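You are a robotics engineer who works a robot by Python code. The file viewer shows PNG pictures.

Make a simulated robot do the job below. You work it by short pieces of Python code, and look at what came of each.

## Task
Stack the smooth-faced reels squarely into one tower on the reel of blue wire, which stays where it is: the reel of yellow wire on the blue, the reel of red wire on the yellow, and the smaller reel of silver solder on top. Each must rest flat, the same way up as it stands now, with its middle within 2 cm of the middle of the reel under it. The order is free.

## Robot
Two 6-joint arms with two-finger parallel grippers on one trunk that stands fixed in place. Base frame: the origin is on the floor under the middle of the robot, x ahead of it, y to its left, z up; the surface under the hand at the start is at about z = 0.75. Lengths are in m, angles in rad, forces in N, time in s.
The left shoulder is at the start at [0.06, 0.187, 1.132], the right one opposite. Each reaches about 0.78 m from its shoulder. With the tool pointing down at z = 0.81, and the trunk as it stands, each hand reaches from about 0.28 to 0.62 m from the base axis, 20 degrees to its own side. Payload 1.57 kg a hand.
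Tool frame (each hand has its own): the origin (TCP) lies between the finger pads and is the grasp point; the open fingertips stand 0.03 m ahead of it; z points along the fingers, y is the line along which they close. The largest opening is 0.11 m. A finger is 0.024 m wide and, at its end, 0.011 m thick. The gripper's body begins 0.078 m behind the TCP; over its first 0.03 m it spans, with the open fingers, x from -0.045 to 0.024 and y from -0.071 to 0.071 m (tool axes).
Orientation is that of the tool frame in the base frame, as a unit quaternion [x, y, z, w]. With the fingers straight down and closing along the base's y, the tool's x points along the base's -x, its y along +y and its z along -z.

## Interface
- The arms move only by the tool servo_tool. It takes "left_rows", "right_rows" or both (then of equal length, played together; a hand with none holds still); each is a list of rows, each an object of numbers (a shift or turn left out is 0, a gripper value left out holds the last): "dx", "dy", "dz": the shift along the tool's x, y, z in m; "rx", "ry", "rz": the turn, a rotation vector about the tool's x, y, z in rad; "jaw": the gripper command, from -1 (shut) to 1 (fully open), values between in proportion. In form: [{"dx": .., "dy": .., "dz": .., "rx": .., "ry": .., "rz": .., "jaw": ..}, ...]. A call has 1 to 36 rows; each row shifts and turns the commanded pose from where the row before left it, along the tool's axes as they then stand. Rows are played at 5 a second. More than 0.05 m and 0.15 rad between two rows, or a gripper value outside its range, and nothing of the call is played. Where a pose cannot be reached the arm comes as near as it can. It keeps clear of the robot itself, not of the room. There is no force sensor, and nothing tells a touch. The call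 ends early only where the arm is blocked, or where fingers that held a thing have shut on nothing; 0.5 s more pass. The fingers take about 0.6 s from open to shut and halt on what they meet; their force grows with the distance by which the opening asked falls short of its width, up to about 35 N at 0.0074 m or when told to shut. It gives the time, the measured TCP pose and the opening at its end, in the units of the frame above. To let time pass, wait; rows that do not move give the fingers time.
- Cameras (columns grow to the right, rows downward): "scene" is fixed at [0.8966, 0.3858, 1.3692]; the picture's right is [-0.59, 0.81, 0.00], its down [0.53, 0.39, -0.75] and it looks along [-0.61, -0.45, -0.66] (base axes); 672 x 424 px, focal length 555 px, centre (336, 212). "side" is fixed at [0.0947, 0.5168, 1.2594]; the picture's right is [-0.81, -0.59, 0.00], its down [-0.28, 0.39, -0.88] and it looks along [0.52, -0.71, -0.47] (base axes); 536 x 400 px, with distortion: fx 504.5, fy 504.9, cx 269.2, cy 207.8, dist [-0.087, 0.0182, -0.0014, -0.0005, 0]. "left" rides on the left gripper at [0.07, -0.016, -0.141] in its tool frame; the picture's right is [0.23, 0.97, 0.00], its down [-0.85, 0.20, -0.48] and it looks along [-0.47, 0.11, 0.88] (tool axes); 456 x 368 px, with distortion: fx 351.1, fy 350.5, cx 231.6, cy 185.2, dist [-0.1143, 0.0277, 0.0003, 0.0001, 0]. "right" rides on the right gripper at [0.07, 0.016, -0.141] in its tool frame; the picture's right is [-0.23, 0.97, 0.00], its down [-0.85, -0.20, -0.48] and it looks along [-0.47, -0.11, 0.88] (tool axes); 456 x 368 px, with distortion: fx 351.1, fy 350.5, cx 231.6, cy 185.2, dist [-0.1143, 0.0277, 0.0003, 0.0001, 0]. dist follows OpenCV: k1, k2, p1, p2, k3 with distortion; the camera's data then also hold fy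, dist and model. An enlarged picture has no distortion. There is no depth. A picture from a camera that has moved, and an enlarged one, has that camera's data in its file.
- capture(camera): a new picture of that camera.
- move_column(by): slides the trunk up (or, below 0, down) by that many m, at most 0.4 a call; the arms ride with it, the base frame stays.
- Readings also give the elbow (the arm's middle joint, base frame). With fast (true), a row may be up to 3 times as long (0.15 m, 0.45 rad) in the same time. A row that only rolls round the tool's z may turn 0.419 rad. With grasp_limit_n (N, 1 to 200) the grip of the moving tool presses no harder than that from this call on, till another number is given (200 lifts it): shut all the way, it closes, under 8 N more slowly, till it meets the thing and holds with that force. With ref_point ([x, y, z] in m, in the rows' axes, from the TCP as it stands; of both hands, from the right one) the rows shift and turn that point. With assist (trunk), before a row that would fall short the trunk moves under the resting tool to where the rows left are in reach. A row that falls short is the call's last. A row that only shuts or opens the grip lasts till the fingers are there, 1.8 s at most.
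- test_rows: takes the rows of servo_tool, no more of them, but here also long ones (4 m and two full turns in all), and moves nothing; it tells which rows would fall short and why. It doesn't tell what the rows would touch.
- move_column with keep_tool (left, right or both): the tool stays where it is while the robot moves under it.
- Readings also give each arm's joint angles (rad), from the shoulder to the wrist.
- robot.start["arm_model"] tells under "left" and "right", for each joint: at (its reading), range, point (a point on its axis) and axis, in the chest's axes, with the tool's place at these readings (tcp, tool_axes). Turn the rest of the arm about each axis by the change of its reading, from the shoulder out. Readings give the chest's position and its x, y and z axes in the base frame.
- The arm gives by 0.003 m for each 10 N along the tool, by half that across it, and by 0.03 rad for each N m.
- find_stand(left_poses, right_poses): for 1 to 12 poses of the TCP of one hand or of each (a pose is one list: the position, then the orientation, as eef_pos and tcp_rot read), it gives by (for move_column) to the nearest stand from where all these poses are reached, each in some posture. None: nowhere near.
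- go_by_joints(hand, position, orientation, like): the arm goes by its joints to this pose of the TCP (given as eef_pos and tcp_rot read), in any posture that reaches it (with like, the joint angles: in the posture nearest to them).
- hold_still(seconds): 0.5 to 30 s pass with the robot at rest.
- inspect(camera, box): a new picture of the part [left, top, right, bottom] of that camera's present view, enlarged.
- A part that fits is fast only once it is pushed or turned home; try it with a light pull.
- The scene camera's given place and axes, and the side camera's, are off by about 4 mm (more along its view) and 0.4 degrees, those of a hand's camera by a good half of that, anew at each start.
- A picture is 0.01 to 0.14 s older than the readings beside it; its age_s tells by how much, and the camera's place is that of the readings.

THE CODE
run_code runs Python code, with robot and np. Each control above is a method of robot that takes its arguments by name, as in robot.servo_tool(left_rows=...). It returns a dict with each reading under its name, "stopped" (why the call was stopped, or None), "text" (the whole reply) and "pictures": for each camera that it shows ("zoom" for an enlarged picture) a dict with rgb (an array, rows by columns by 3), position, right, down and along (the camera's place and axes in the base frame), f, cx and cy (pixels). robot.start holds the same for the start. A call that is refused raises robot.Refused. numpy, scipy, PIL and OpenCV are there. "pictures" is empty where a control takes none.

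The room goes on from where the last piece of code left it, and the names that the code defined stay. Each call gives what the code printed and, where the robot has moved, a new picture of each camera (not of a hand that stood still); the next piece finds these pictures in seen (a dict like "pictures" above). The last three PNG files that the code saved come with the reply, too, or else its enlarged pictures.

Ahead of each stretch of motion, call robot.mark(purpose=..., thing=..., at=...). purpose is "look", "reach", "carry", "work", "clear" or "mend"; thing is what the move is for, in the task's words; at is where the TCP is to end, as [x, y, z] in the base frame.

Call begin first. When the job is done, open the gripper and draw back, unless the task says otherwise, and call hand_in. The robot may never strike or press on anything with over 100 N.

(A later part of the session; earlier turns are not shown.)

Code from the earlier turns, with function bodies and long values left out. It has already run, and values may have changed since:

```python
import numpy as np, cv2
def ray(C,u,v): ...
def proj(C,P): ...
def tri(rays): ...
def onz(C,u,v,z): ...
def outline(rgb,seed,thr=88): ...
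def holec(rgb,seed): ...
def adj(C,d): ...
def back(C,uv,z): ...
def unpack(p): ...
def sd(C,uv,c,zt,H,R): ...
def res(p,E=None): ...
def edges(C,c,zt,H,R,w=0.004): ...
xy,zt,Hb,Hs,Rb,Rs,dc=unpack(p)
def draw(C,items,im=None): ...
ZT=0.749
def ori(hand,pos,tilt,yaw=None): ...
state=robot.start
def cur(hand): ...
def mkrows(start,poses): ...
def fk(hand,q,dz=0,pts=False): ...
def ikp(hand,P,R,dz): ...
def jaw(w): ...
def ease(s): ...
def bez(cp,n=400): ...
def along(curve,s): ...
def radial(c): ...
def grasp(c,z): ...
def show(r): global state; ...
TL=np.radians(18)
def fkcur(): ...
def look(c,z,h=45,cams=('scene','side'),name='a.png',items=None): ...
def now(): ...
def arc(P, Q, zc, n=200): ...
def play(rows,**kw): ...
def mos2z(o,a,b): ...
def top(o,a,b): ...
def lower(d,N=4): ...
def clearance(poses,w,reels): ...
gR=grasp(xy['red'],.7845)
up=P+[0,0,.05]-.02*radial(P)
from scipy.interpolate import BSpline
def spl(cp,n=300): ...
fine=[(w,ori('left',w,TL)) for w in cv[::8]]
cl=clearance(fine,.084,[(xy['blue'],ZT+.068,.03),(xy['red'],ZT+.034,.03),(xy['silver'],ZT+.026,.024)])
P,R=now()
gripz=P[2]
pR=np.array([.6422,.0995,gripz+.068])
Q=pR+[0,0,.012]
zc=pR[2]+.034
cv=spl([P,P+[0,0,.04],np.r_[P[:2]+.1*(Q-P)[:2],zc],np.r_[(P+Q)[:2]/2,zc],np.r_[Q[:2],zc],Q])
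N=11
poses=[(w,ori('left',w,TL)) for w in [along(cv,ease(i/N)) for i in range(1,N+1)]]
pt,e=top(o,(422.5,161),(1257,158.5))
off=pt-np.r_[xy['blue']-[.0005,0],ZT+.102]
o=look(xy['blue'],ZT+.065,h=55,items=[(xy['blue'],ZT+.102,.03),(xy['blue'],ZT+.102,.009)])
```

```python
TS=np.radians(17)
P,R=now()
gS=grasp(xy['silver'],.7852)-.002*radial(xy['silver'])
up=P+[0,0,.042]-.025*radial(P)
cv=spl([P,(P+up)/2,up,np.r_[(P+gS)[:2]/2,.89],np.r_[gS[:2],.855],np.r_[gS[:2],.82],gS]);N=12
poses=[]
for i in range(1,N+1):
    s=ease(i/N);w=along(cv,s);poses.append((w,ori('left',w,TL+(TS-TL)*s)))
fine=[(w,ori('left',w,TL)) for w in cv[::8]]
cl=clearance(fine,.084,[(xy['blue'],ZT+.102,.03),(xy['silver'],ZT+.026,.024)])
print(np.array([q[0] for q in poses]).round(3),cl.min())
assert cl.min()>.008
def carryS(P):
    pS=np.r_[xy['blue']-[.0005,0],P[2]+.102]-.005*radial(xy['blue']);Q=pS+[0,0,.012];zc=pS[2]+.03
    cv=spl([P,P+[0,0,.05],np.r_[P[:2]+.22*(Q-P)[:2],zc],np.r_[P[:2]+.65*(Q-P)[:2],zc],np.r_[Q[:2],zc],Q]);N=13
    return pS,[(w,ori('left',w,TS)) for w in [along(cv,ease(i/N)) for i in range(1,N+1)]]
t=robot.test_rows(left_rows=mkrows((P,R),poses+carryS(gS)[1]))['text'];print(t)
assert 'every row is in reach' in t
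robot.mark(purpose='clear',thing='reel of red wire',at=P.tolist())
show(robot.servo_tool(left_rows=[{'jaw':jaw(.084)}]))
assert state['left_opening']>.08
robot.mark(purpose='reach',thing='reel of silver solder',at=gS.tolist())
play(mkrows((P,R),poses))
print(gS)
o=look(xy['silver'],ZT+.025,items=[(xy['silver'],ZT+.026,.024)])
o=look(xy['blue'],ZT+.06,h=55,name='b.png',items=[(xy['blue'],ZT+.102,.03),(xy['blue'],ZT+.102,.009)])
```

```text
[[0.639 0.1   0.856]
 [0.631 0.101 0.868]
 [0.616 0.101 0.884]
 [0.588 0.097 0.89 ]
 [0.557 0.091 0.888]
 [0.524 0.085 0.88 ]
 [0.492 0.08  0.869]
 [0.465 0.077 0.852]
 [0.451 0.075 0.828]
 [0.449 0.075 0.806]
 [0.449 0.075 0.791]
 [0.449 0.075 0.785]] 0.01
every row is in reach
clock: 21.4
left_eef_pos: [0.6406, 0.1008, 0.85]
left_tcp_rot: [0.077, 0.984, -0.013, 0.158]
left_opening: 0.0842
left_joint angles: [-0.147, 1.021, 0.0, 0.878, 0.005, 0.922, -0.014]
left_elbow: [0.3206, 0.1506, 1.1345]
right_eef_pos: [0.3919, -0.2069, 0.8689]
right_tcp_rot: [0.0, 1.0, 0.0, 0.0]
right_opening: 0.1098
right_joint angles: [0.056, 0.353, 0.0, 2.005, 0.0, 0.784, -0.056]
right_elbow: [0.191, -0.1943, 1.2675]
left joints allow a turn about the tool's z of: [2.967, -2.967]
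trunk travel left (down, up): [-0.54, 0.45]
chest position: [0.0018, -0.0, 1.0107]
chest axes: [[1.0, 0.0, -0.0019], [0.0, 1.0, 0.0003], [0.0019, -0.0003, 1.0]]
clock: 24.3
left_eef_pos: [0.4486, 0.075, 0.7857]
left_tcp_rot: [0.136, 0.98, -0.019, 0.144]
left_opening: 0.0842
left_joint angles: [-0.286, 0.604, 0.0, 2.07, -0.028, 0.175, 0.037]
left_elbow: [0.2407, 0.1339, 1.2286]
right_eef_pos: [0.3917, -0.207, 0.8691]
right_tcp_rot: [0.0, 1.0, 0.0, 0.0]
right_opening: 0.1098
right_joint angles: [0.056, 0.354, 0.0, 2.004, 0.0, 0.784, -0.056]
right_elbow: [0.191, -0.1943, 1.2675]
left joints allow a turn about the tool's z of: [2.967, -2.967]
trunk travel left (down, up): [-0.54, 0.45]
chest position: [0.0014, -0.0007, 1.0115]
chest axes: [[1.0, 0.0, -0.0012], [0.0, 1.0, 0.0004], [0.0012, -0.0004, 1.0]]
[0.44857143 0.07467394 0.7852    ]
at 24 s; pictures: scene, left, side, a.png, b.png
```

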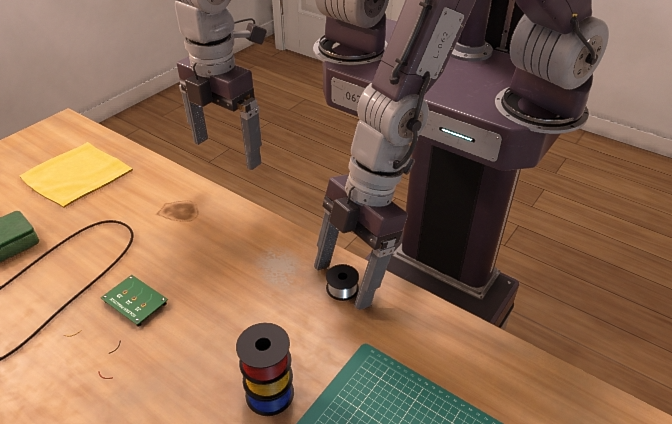

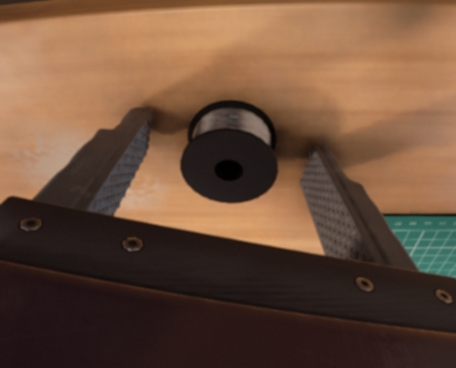

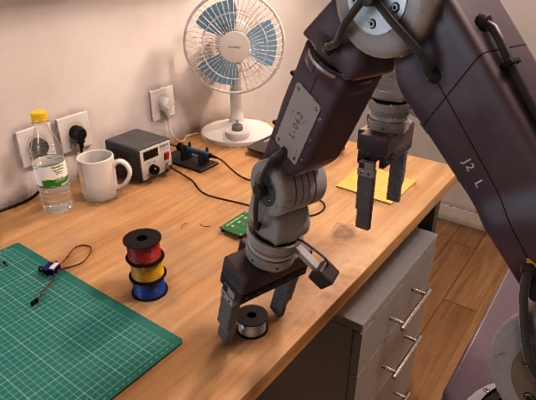

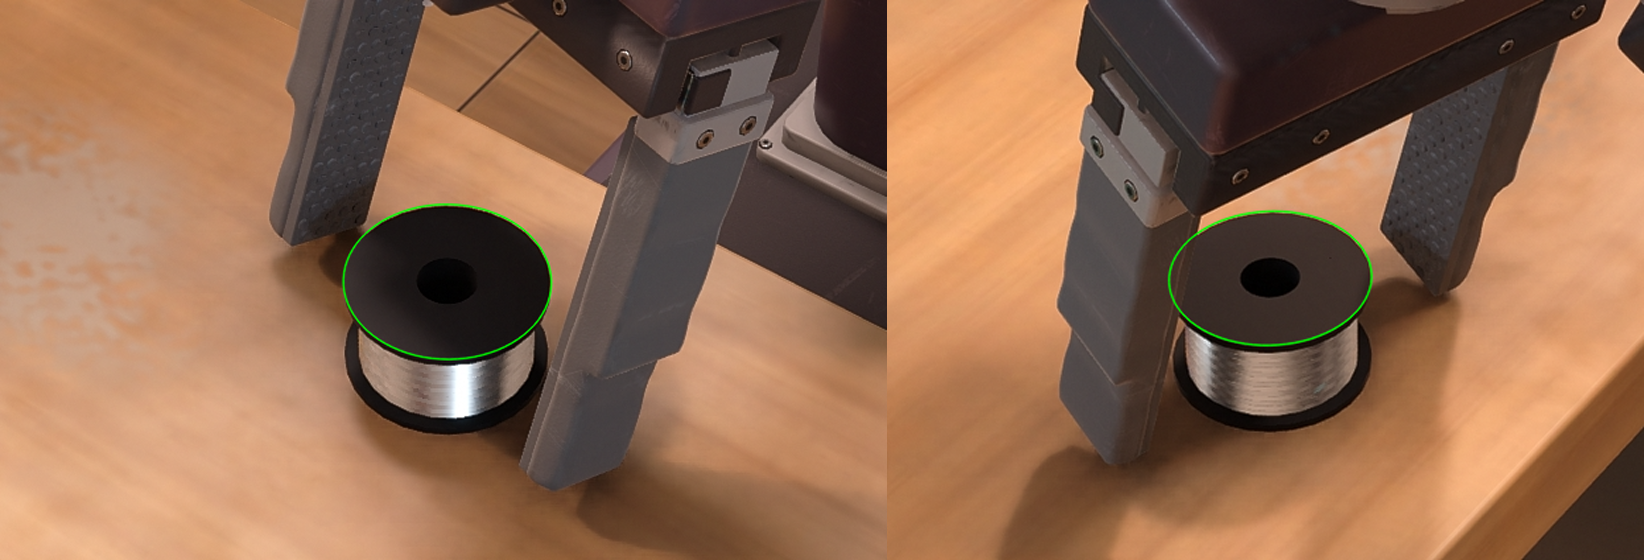

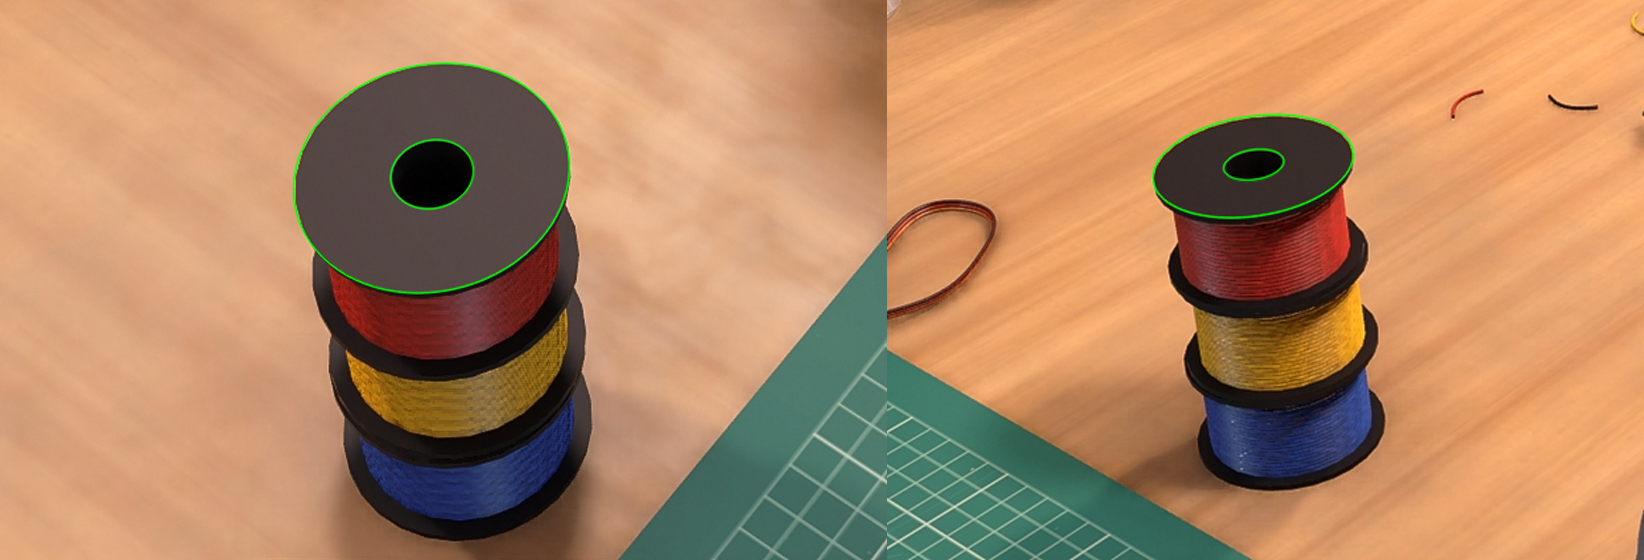

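```python
show(robot.servo_tool(left_rows=[{'jaw':-1}]))
assert .043<state['left_opening']<.05
P,R=now()
pS,poses=carryS(P)
for q in poses: print(q[0].round(3),'gap side/up',round(np.linalg.norm(q[0][:2]-pS[:2])-.054,3),round(q[0][2]-pS[2],3))
robot.mark(purpose='carry',thing='reel of silver solder',at=pS.tolist())
play(mkrows((P,R),poses))
o=look(xy['blue'],ZT+.11,h=45,items=[(xy['blue'],ZT+.140,.024),(xy['blue'],ZT+.114,.024)])
```

```text
clock: 26.1
left_eef_pos: [0.4488, 0.0748, 0.7862]
left_tcp_rot: [0.136, 0.98, -0.018, 0.145]
left_opening: 0.0471
left_joint angles: [-0.29, 0.602, 0.0, 2.072, -0.049, 0.173, 0.059]
left_elbow: [0.2424, 0.133, 1.2285]
right_eef_pos: [0.3918, -0.207, 0.869]
right_tcp_rot: [0.0, 1.0, 0.0, 0.0]
right_opening: 0.1098
right_joint angles: [0.056, 0.354, 0.0, 2.004, 0.0, 0.784, -0.056]
right_elbow: [0.191, -0.1943, 1.2675]
left joints allow a turn about the tool's z of: [2.967, -2.967]
trunk travel left (down, up): [-0.54, 0.45]
chest position: [0.0015, -0.0006, 1.0115]
chest axes: [[1.0, 0.0, -0.0012], [0.0, 1.0, 0.0003], [0.0012, -0.0003, 1.0]]
[0.449 0.075 0.791] gap side/up 0.139 -0.097
[0.45  0.075 0.804] gap side/up 0.138 -0.084
[0.453 0.075 0.824] gap side/up 0.135 -0.064
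[0.461 0.076 0.849] gap side/up 0.127 -0.039
[0.474 0.078 0.875] gap side/up 0.113 -0.013
[0.495 0.081 0.899] gap side/up 0.092 0.01
[0.524 0.085 0.914] gap side/up 0.063 0.025
[0.555 0.089 0.918] gap side/up 0.032 0.03
[0.584 0.094 0.918] gap side/up 0.002 0.03
[0.61  0.097 0.917] gap side/up -0.023 0.029
[0.629 0.1   0.913] gap side/up -0.043 0.025
[0.639 0.101 0.905] gap side/up -0.053 0.017
[0.64  0.101 0.9  ] gap side/up -0.054 0.012
clock: 29.3
left_eef_pos: [0.6392, 0.1008, 0.9007]
left_tcp_rot: [0.077, 0.986, -0.013, 0.146]
left_opening: 0.0471
left_joint angles: [-0.147, 0.993, 0.0, 0.733, 0.005, 1.119, -0.012]
left_elbow: [0.3184, 0.1496, 1.1414]
right_eef_pos: [0.3917, -0.2069, 0.8691]
right_tcp_rot: [0.0, 1.0, 0.0, 0.0]
right_opening: 0.1098
right_joint angles: [0.058, 0.353, 0.0, 2.007, 0.0, 0.784, -0.056]
right_elbow: [0.191, -0.1943, 1.2675]
left joints allow a turn about the tool's z of: [2.967, -2.967]
trunk travel left (down, up): [-0.54, 0.45]
chest position: [0.0023, -0.0007, 1.0116]
chest axes: [[1.0, 0.0, -0.0019], [0.0, 1.0, 0.0003], [0.0019, -0.0003, 1.0]]
at 29 s; pictures: scene, left, side, a.png
```

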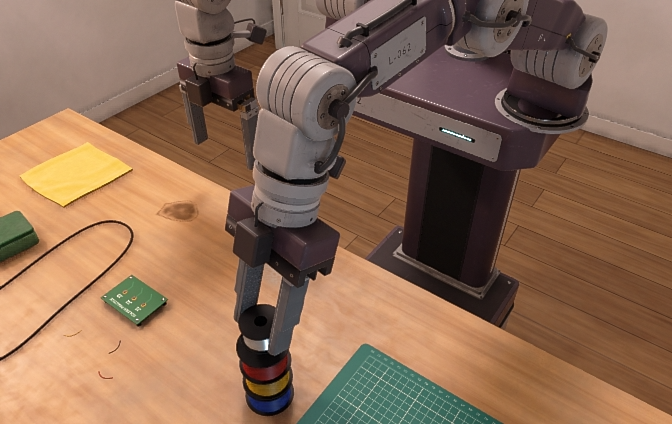

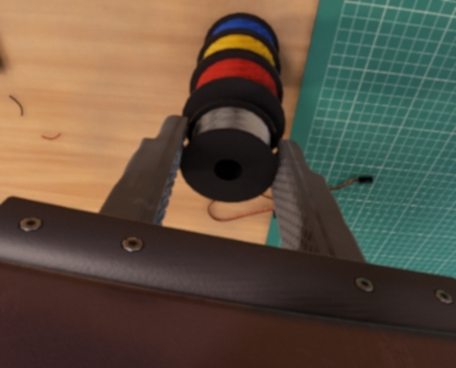

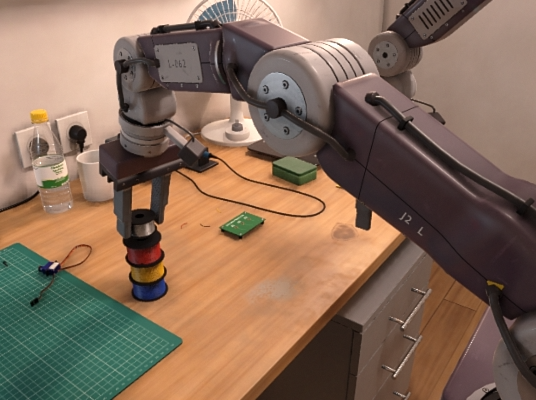

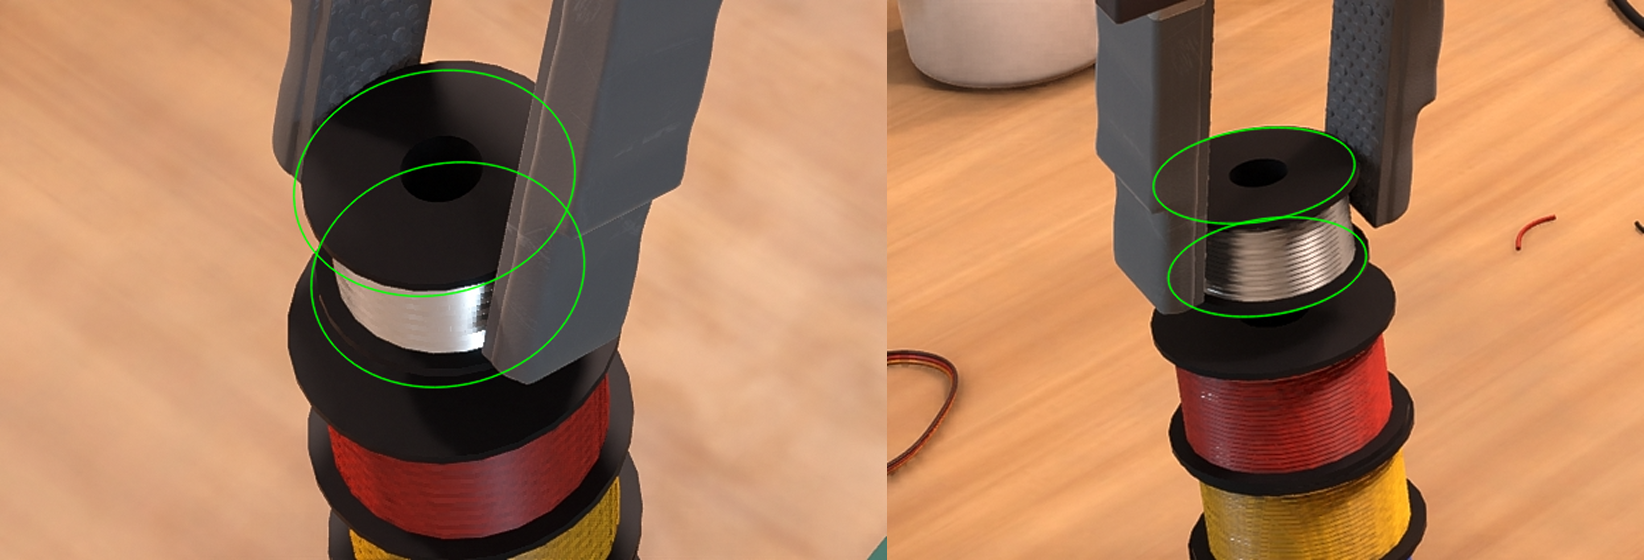

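```python
pt,e=top(o,(442,168.5),(1258,173));off=pt-np.r_[xy['blue'],ZT+.128];print(off,e)
assert np.abs(off[:2]).max()<.004 and .010<off[2]<.016
lower(-off-[0,0,.0005])
o=look(xy['blue'],ZT+.10,h=45,items=[(xy['blue'],ZT+.128,.024)])
```

```text
[-0.00181764  0.00028224  0.01305931] [np.float64(0.00014269999869714049), np.float64(0.00014269999869705665)]
clock: 30.4
left_eef_pos: [0.6396, 0.1007, 0.8873]
left_tcp_rot: [0.077, 0.986, -0.012, 0.146]
left_opening: 0.0471
left_joint angles: [-0.147, 1.012, 0.0, 0.745, 0.005, 1.086, -0.012]
left_elbow: [0.3187, 0.1498, 1.1329]
right_eef_pos: [0.3915, -0.2071, 0.8691]
right_tcp_rot: [0.0, 1.0, 0.0, 0.0]
right_opening: 0.1098
right_joint angles: [0.056, 0.353, 0.0, 2.007, 0.0, 0.784, -0.056]
right_elbow: [0.191, -0.1943, 1.2675]
left joints allow a turn about the tool's z of: [2.967, -2.967]
trunk travel left (down, up): [-0.54, 0.45]
chest position: [0.0019, -0.0008, 1.0117]
chest axes: [[1.0, 0.0, -0.0014], [0.0, 1.0, 0.0004], [0.0014, -0.0004, 1.0]]
at 30 s; pictures: scene, left, side, a.png
```

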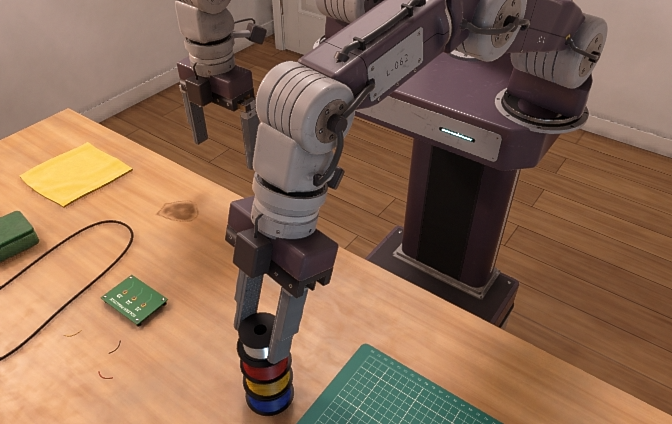

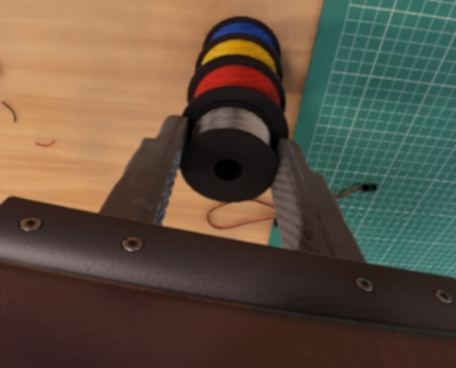

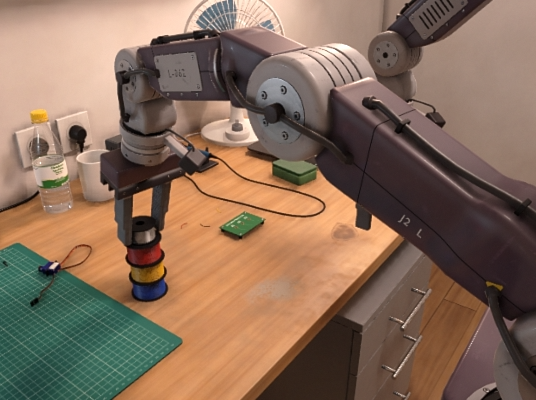

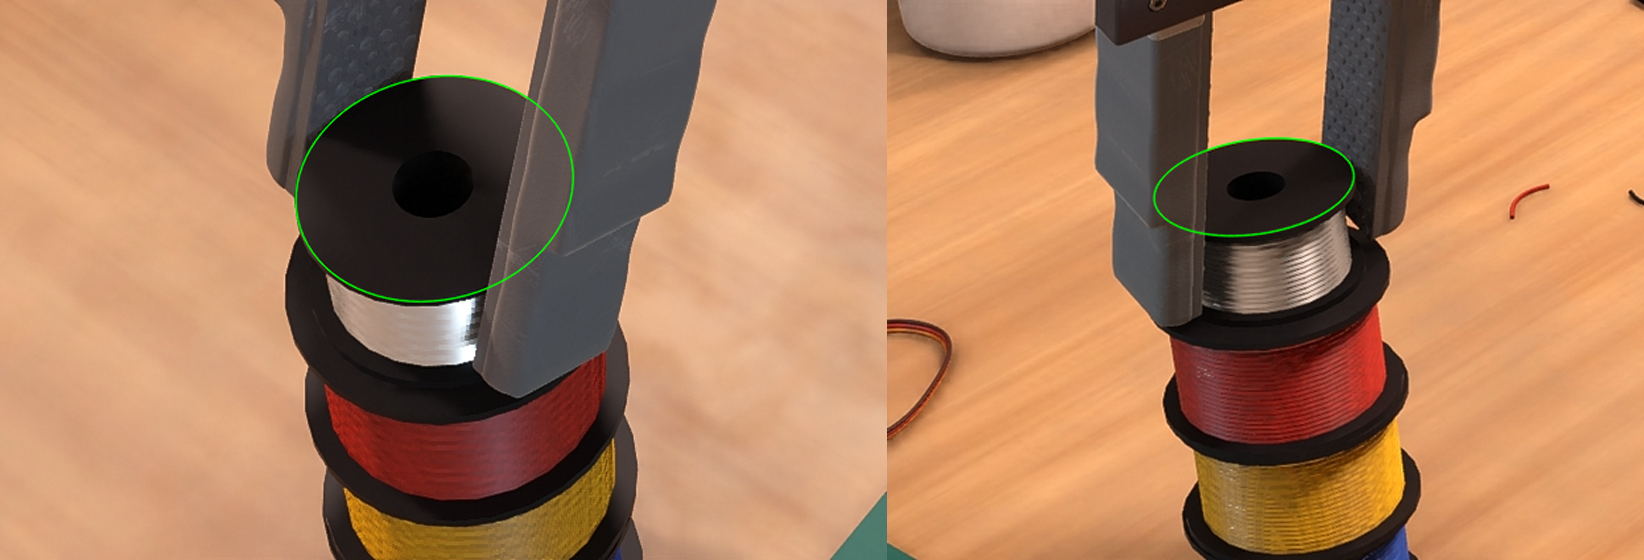

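```python
P,R=now()
Q=P+[0,0,.085]-.12*radial(P)
cv=bez([P,P+[0,0,.055]-.035*radial(P),Q]);N=8
poses=[(along(cv,ease(i/N)),R,1.0) for i in range(1,N+1)]
robot.mark(purpose='clear',thing='reel of silver solder',at=Q.tolist())
play([{'jaw':jaw(.084)}]+mkrows((P,R),poses))
o=look(xy['blue'],ZT+.07,h=60,items=[(xy['blue'],ZT+.128,.024),(xy['blue'],ZT,.03)])
```

```text
clock: 33.1
left_eef_pos: [0.5211, 0.1179, 0.9717]
left_tcp_rot: [0.072, 0.987, -0.011, 0.146]
left_opening: 0.1102
left_joint angles: [-0.148, 0.417, 0.0, 1.504, 0.002, 0.923, 0.0]
left_elbow: [0.2058, 0.167, 1.2573]
right_eef_pos: [0.392, -0.2069, 0.8689]
right_tcp_rot: [0.0, 1.0, 0.0, -0.001]
right_opening: 0.1098
right_joint angles: [0.056, 0.356, 0.0, 2.002, 0.0, 0.785, -0.056]
right_elbow: [0.1916, -0.1958, 1.2703]
left joints allow a turn about the tool's z of: [2.967, -2.967]
trunk travel left (down, up): [-0.54, 0.45]
chest position: [0.0005, 0.0006, 1.0116]
chest axes: [[1.0, 0.0, -0.0013], [0.0, 1.0, 0.0002], [0.0013, -0.0002, 1.0]]
at 33 s; pictures: scene, left, side, a.png
```

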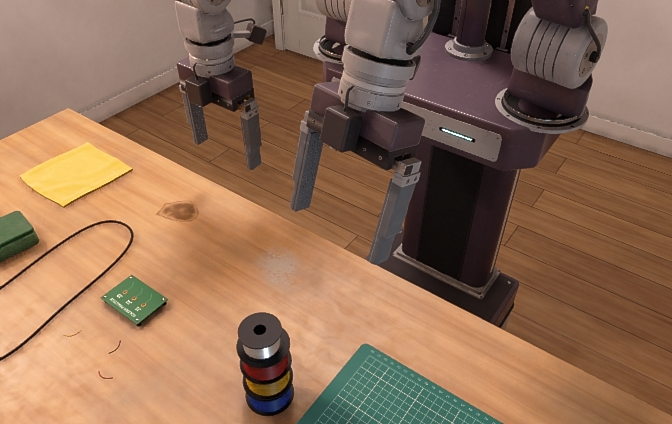

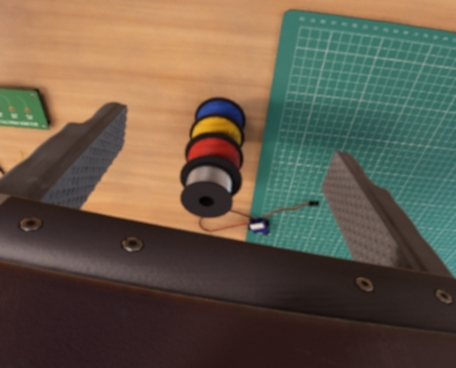

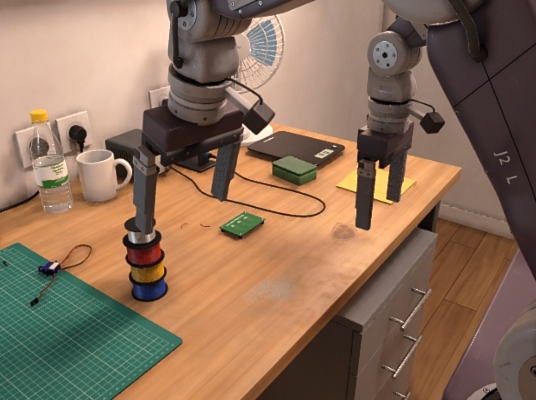

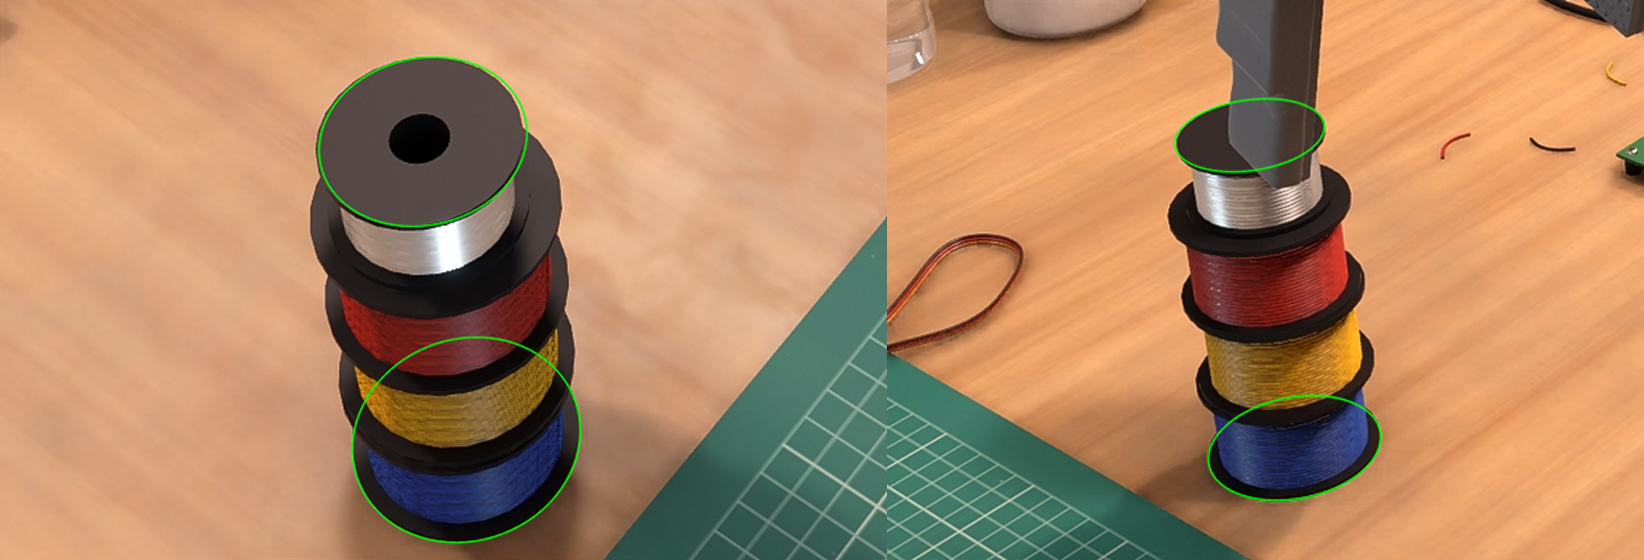

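Request:
hand_in()

```text
Handed in.
```

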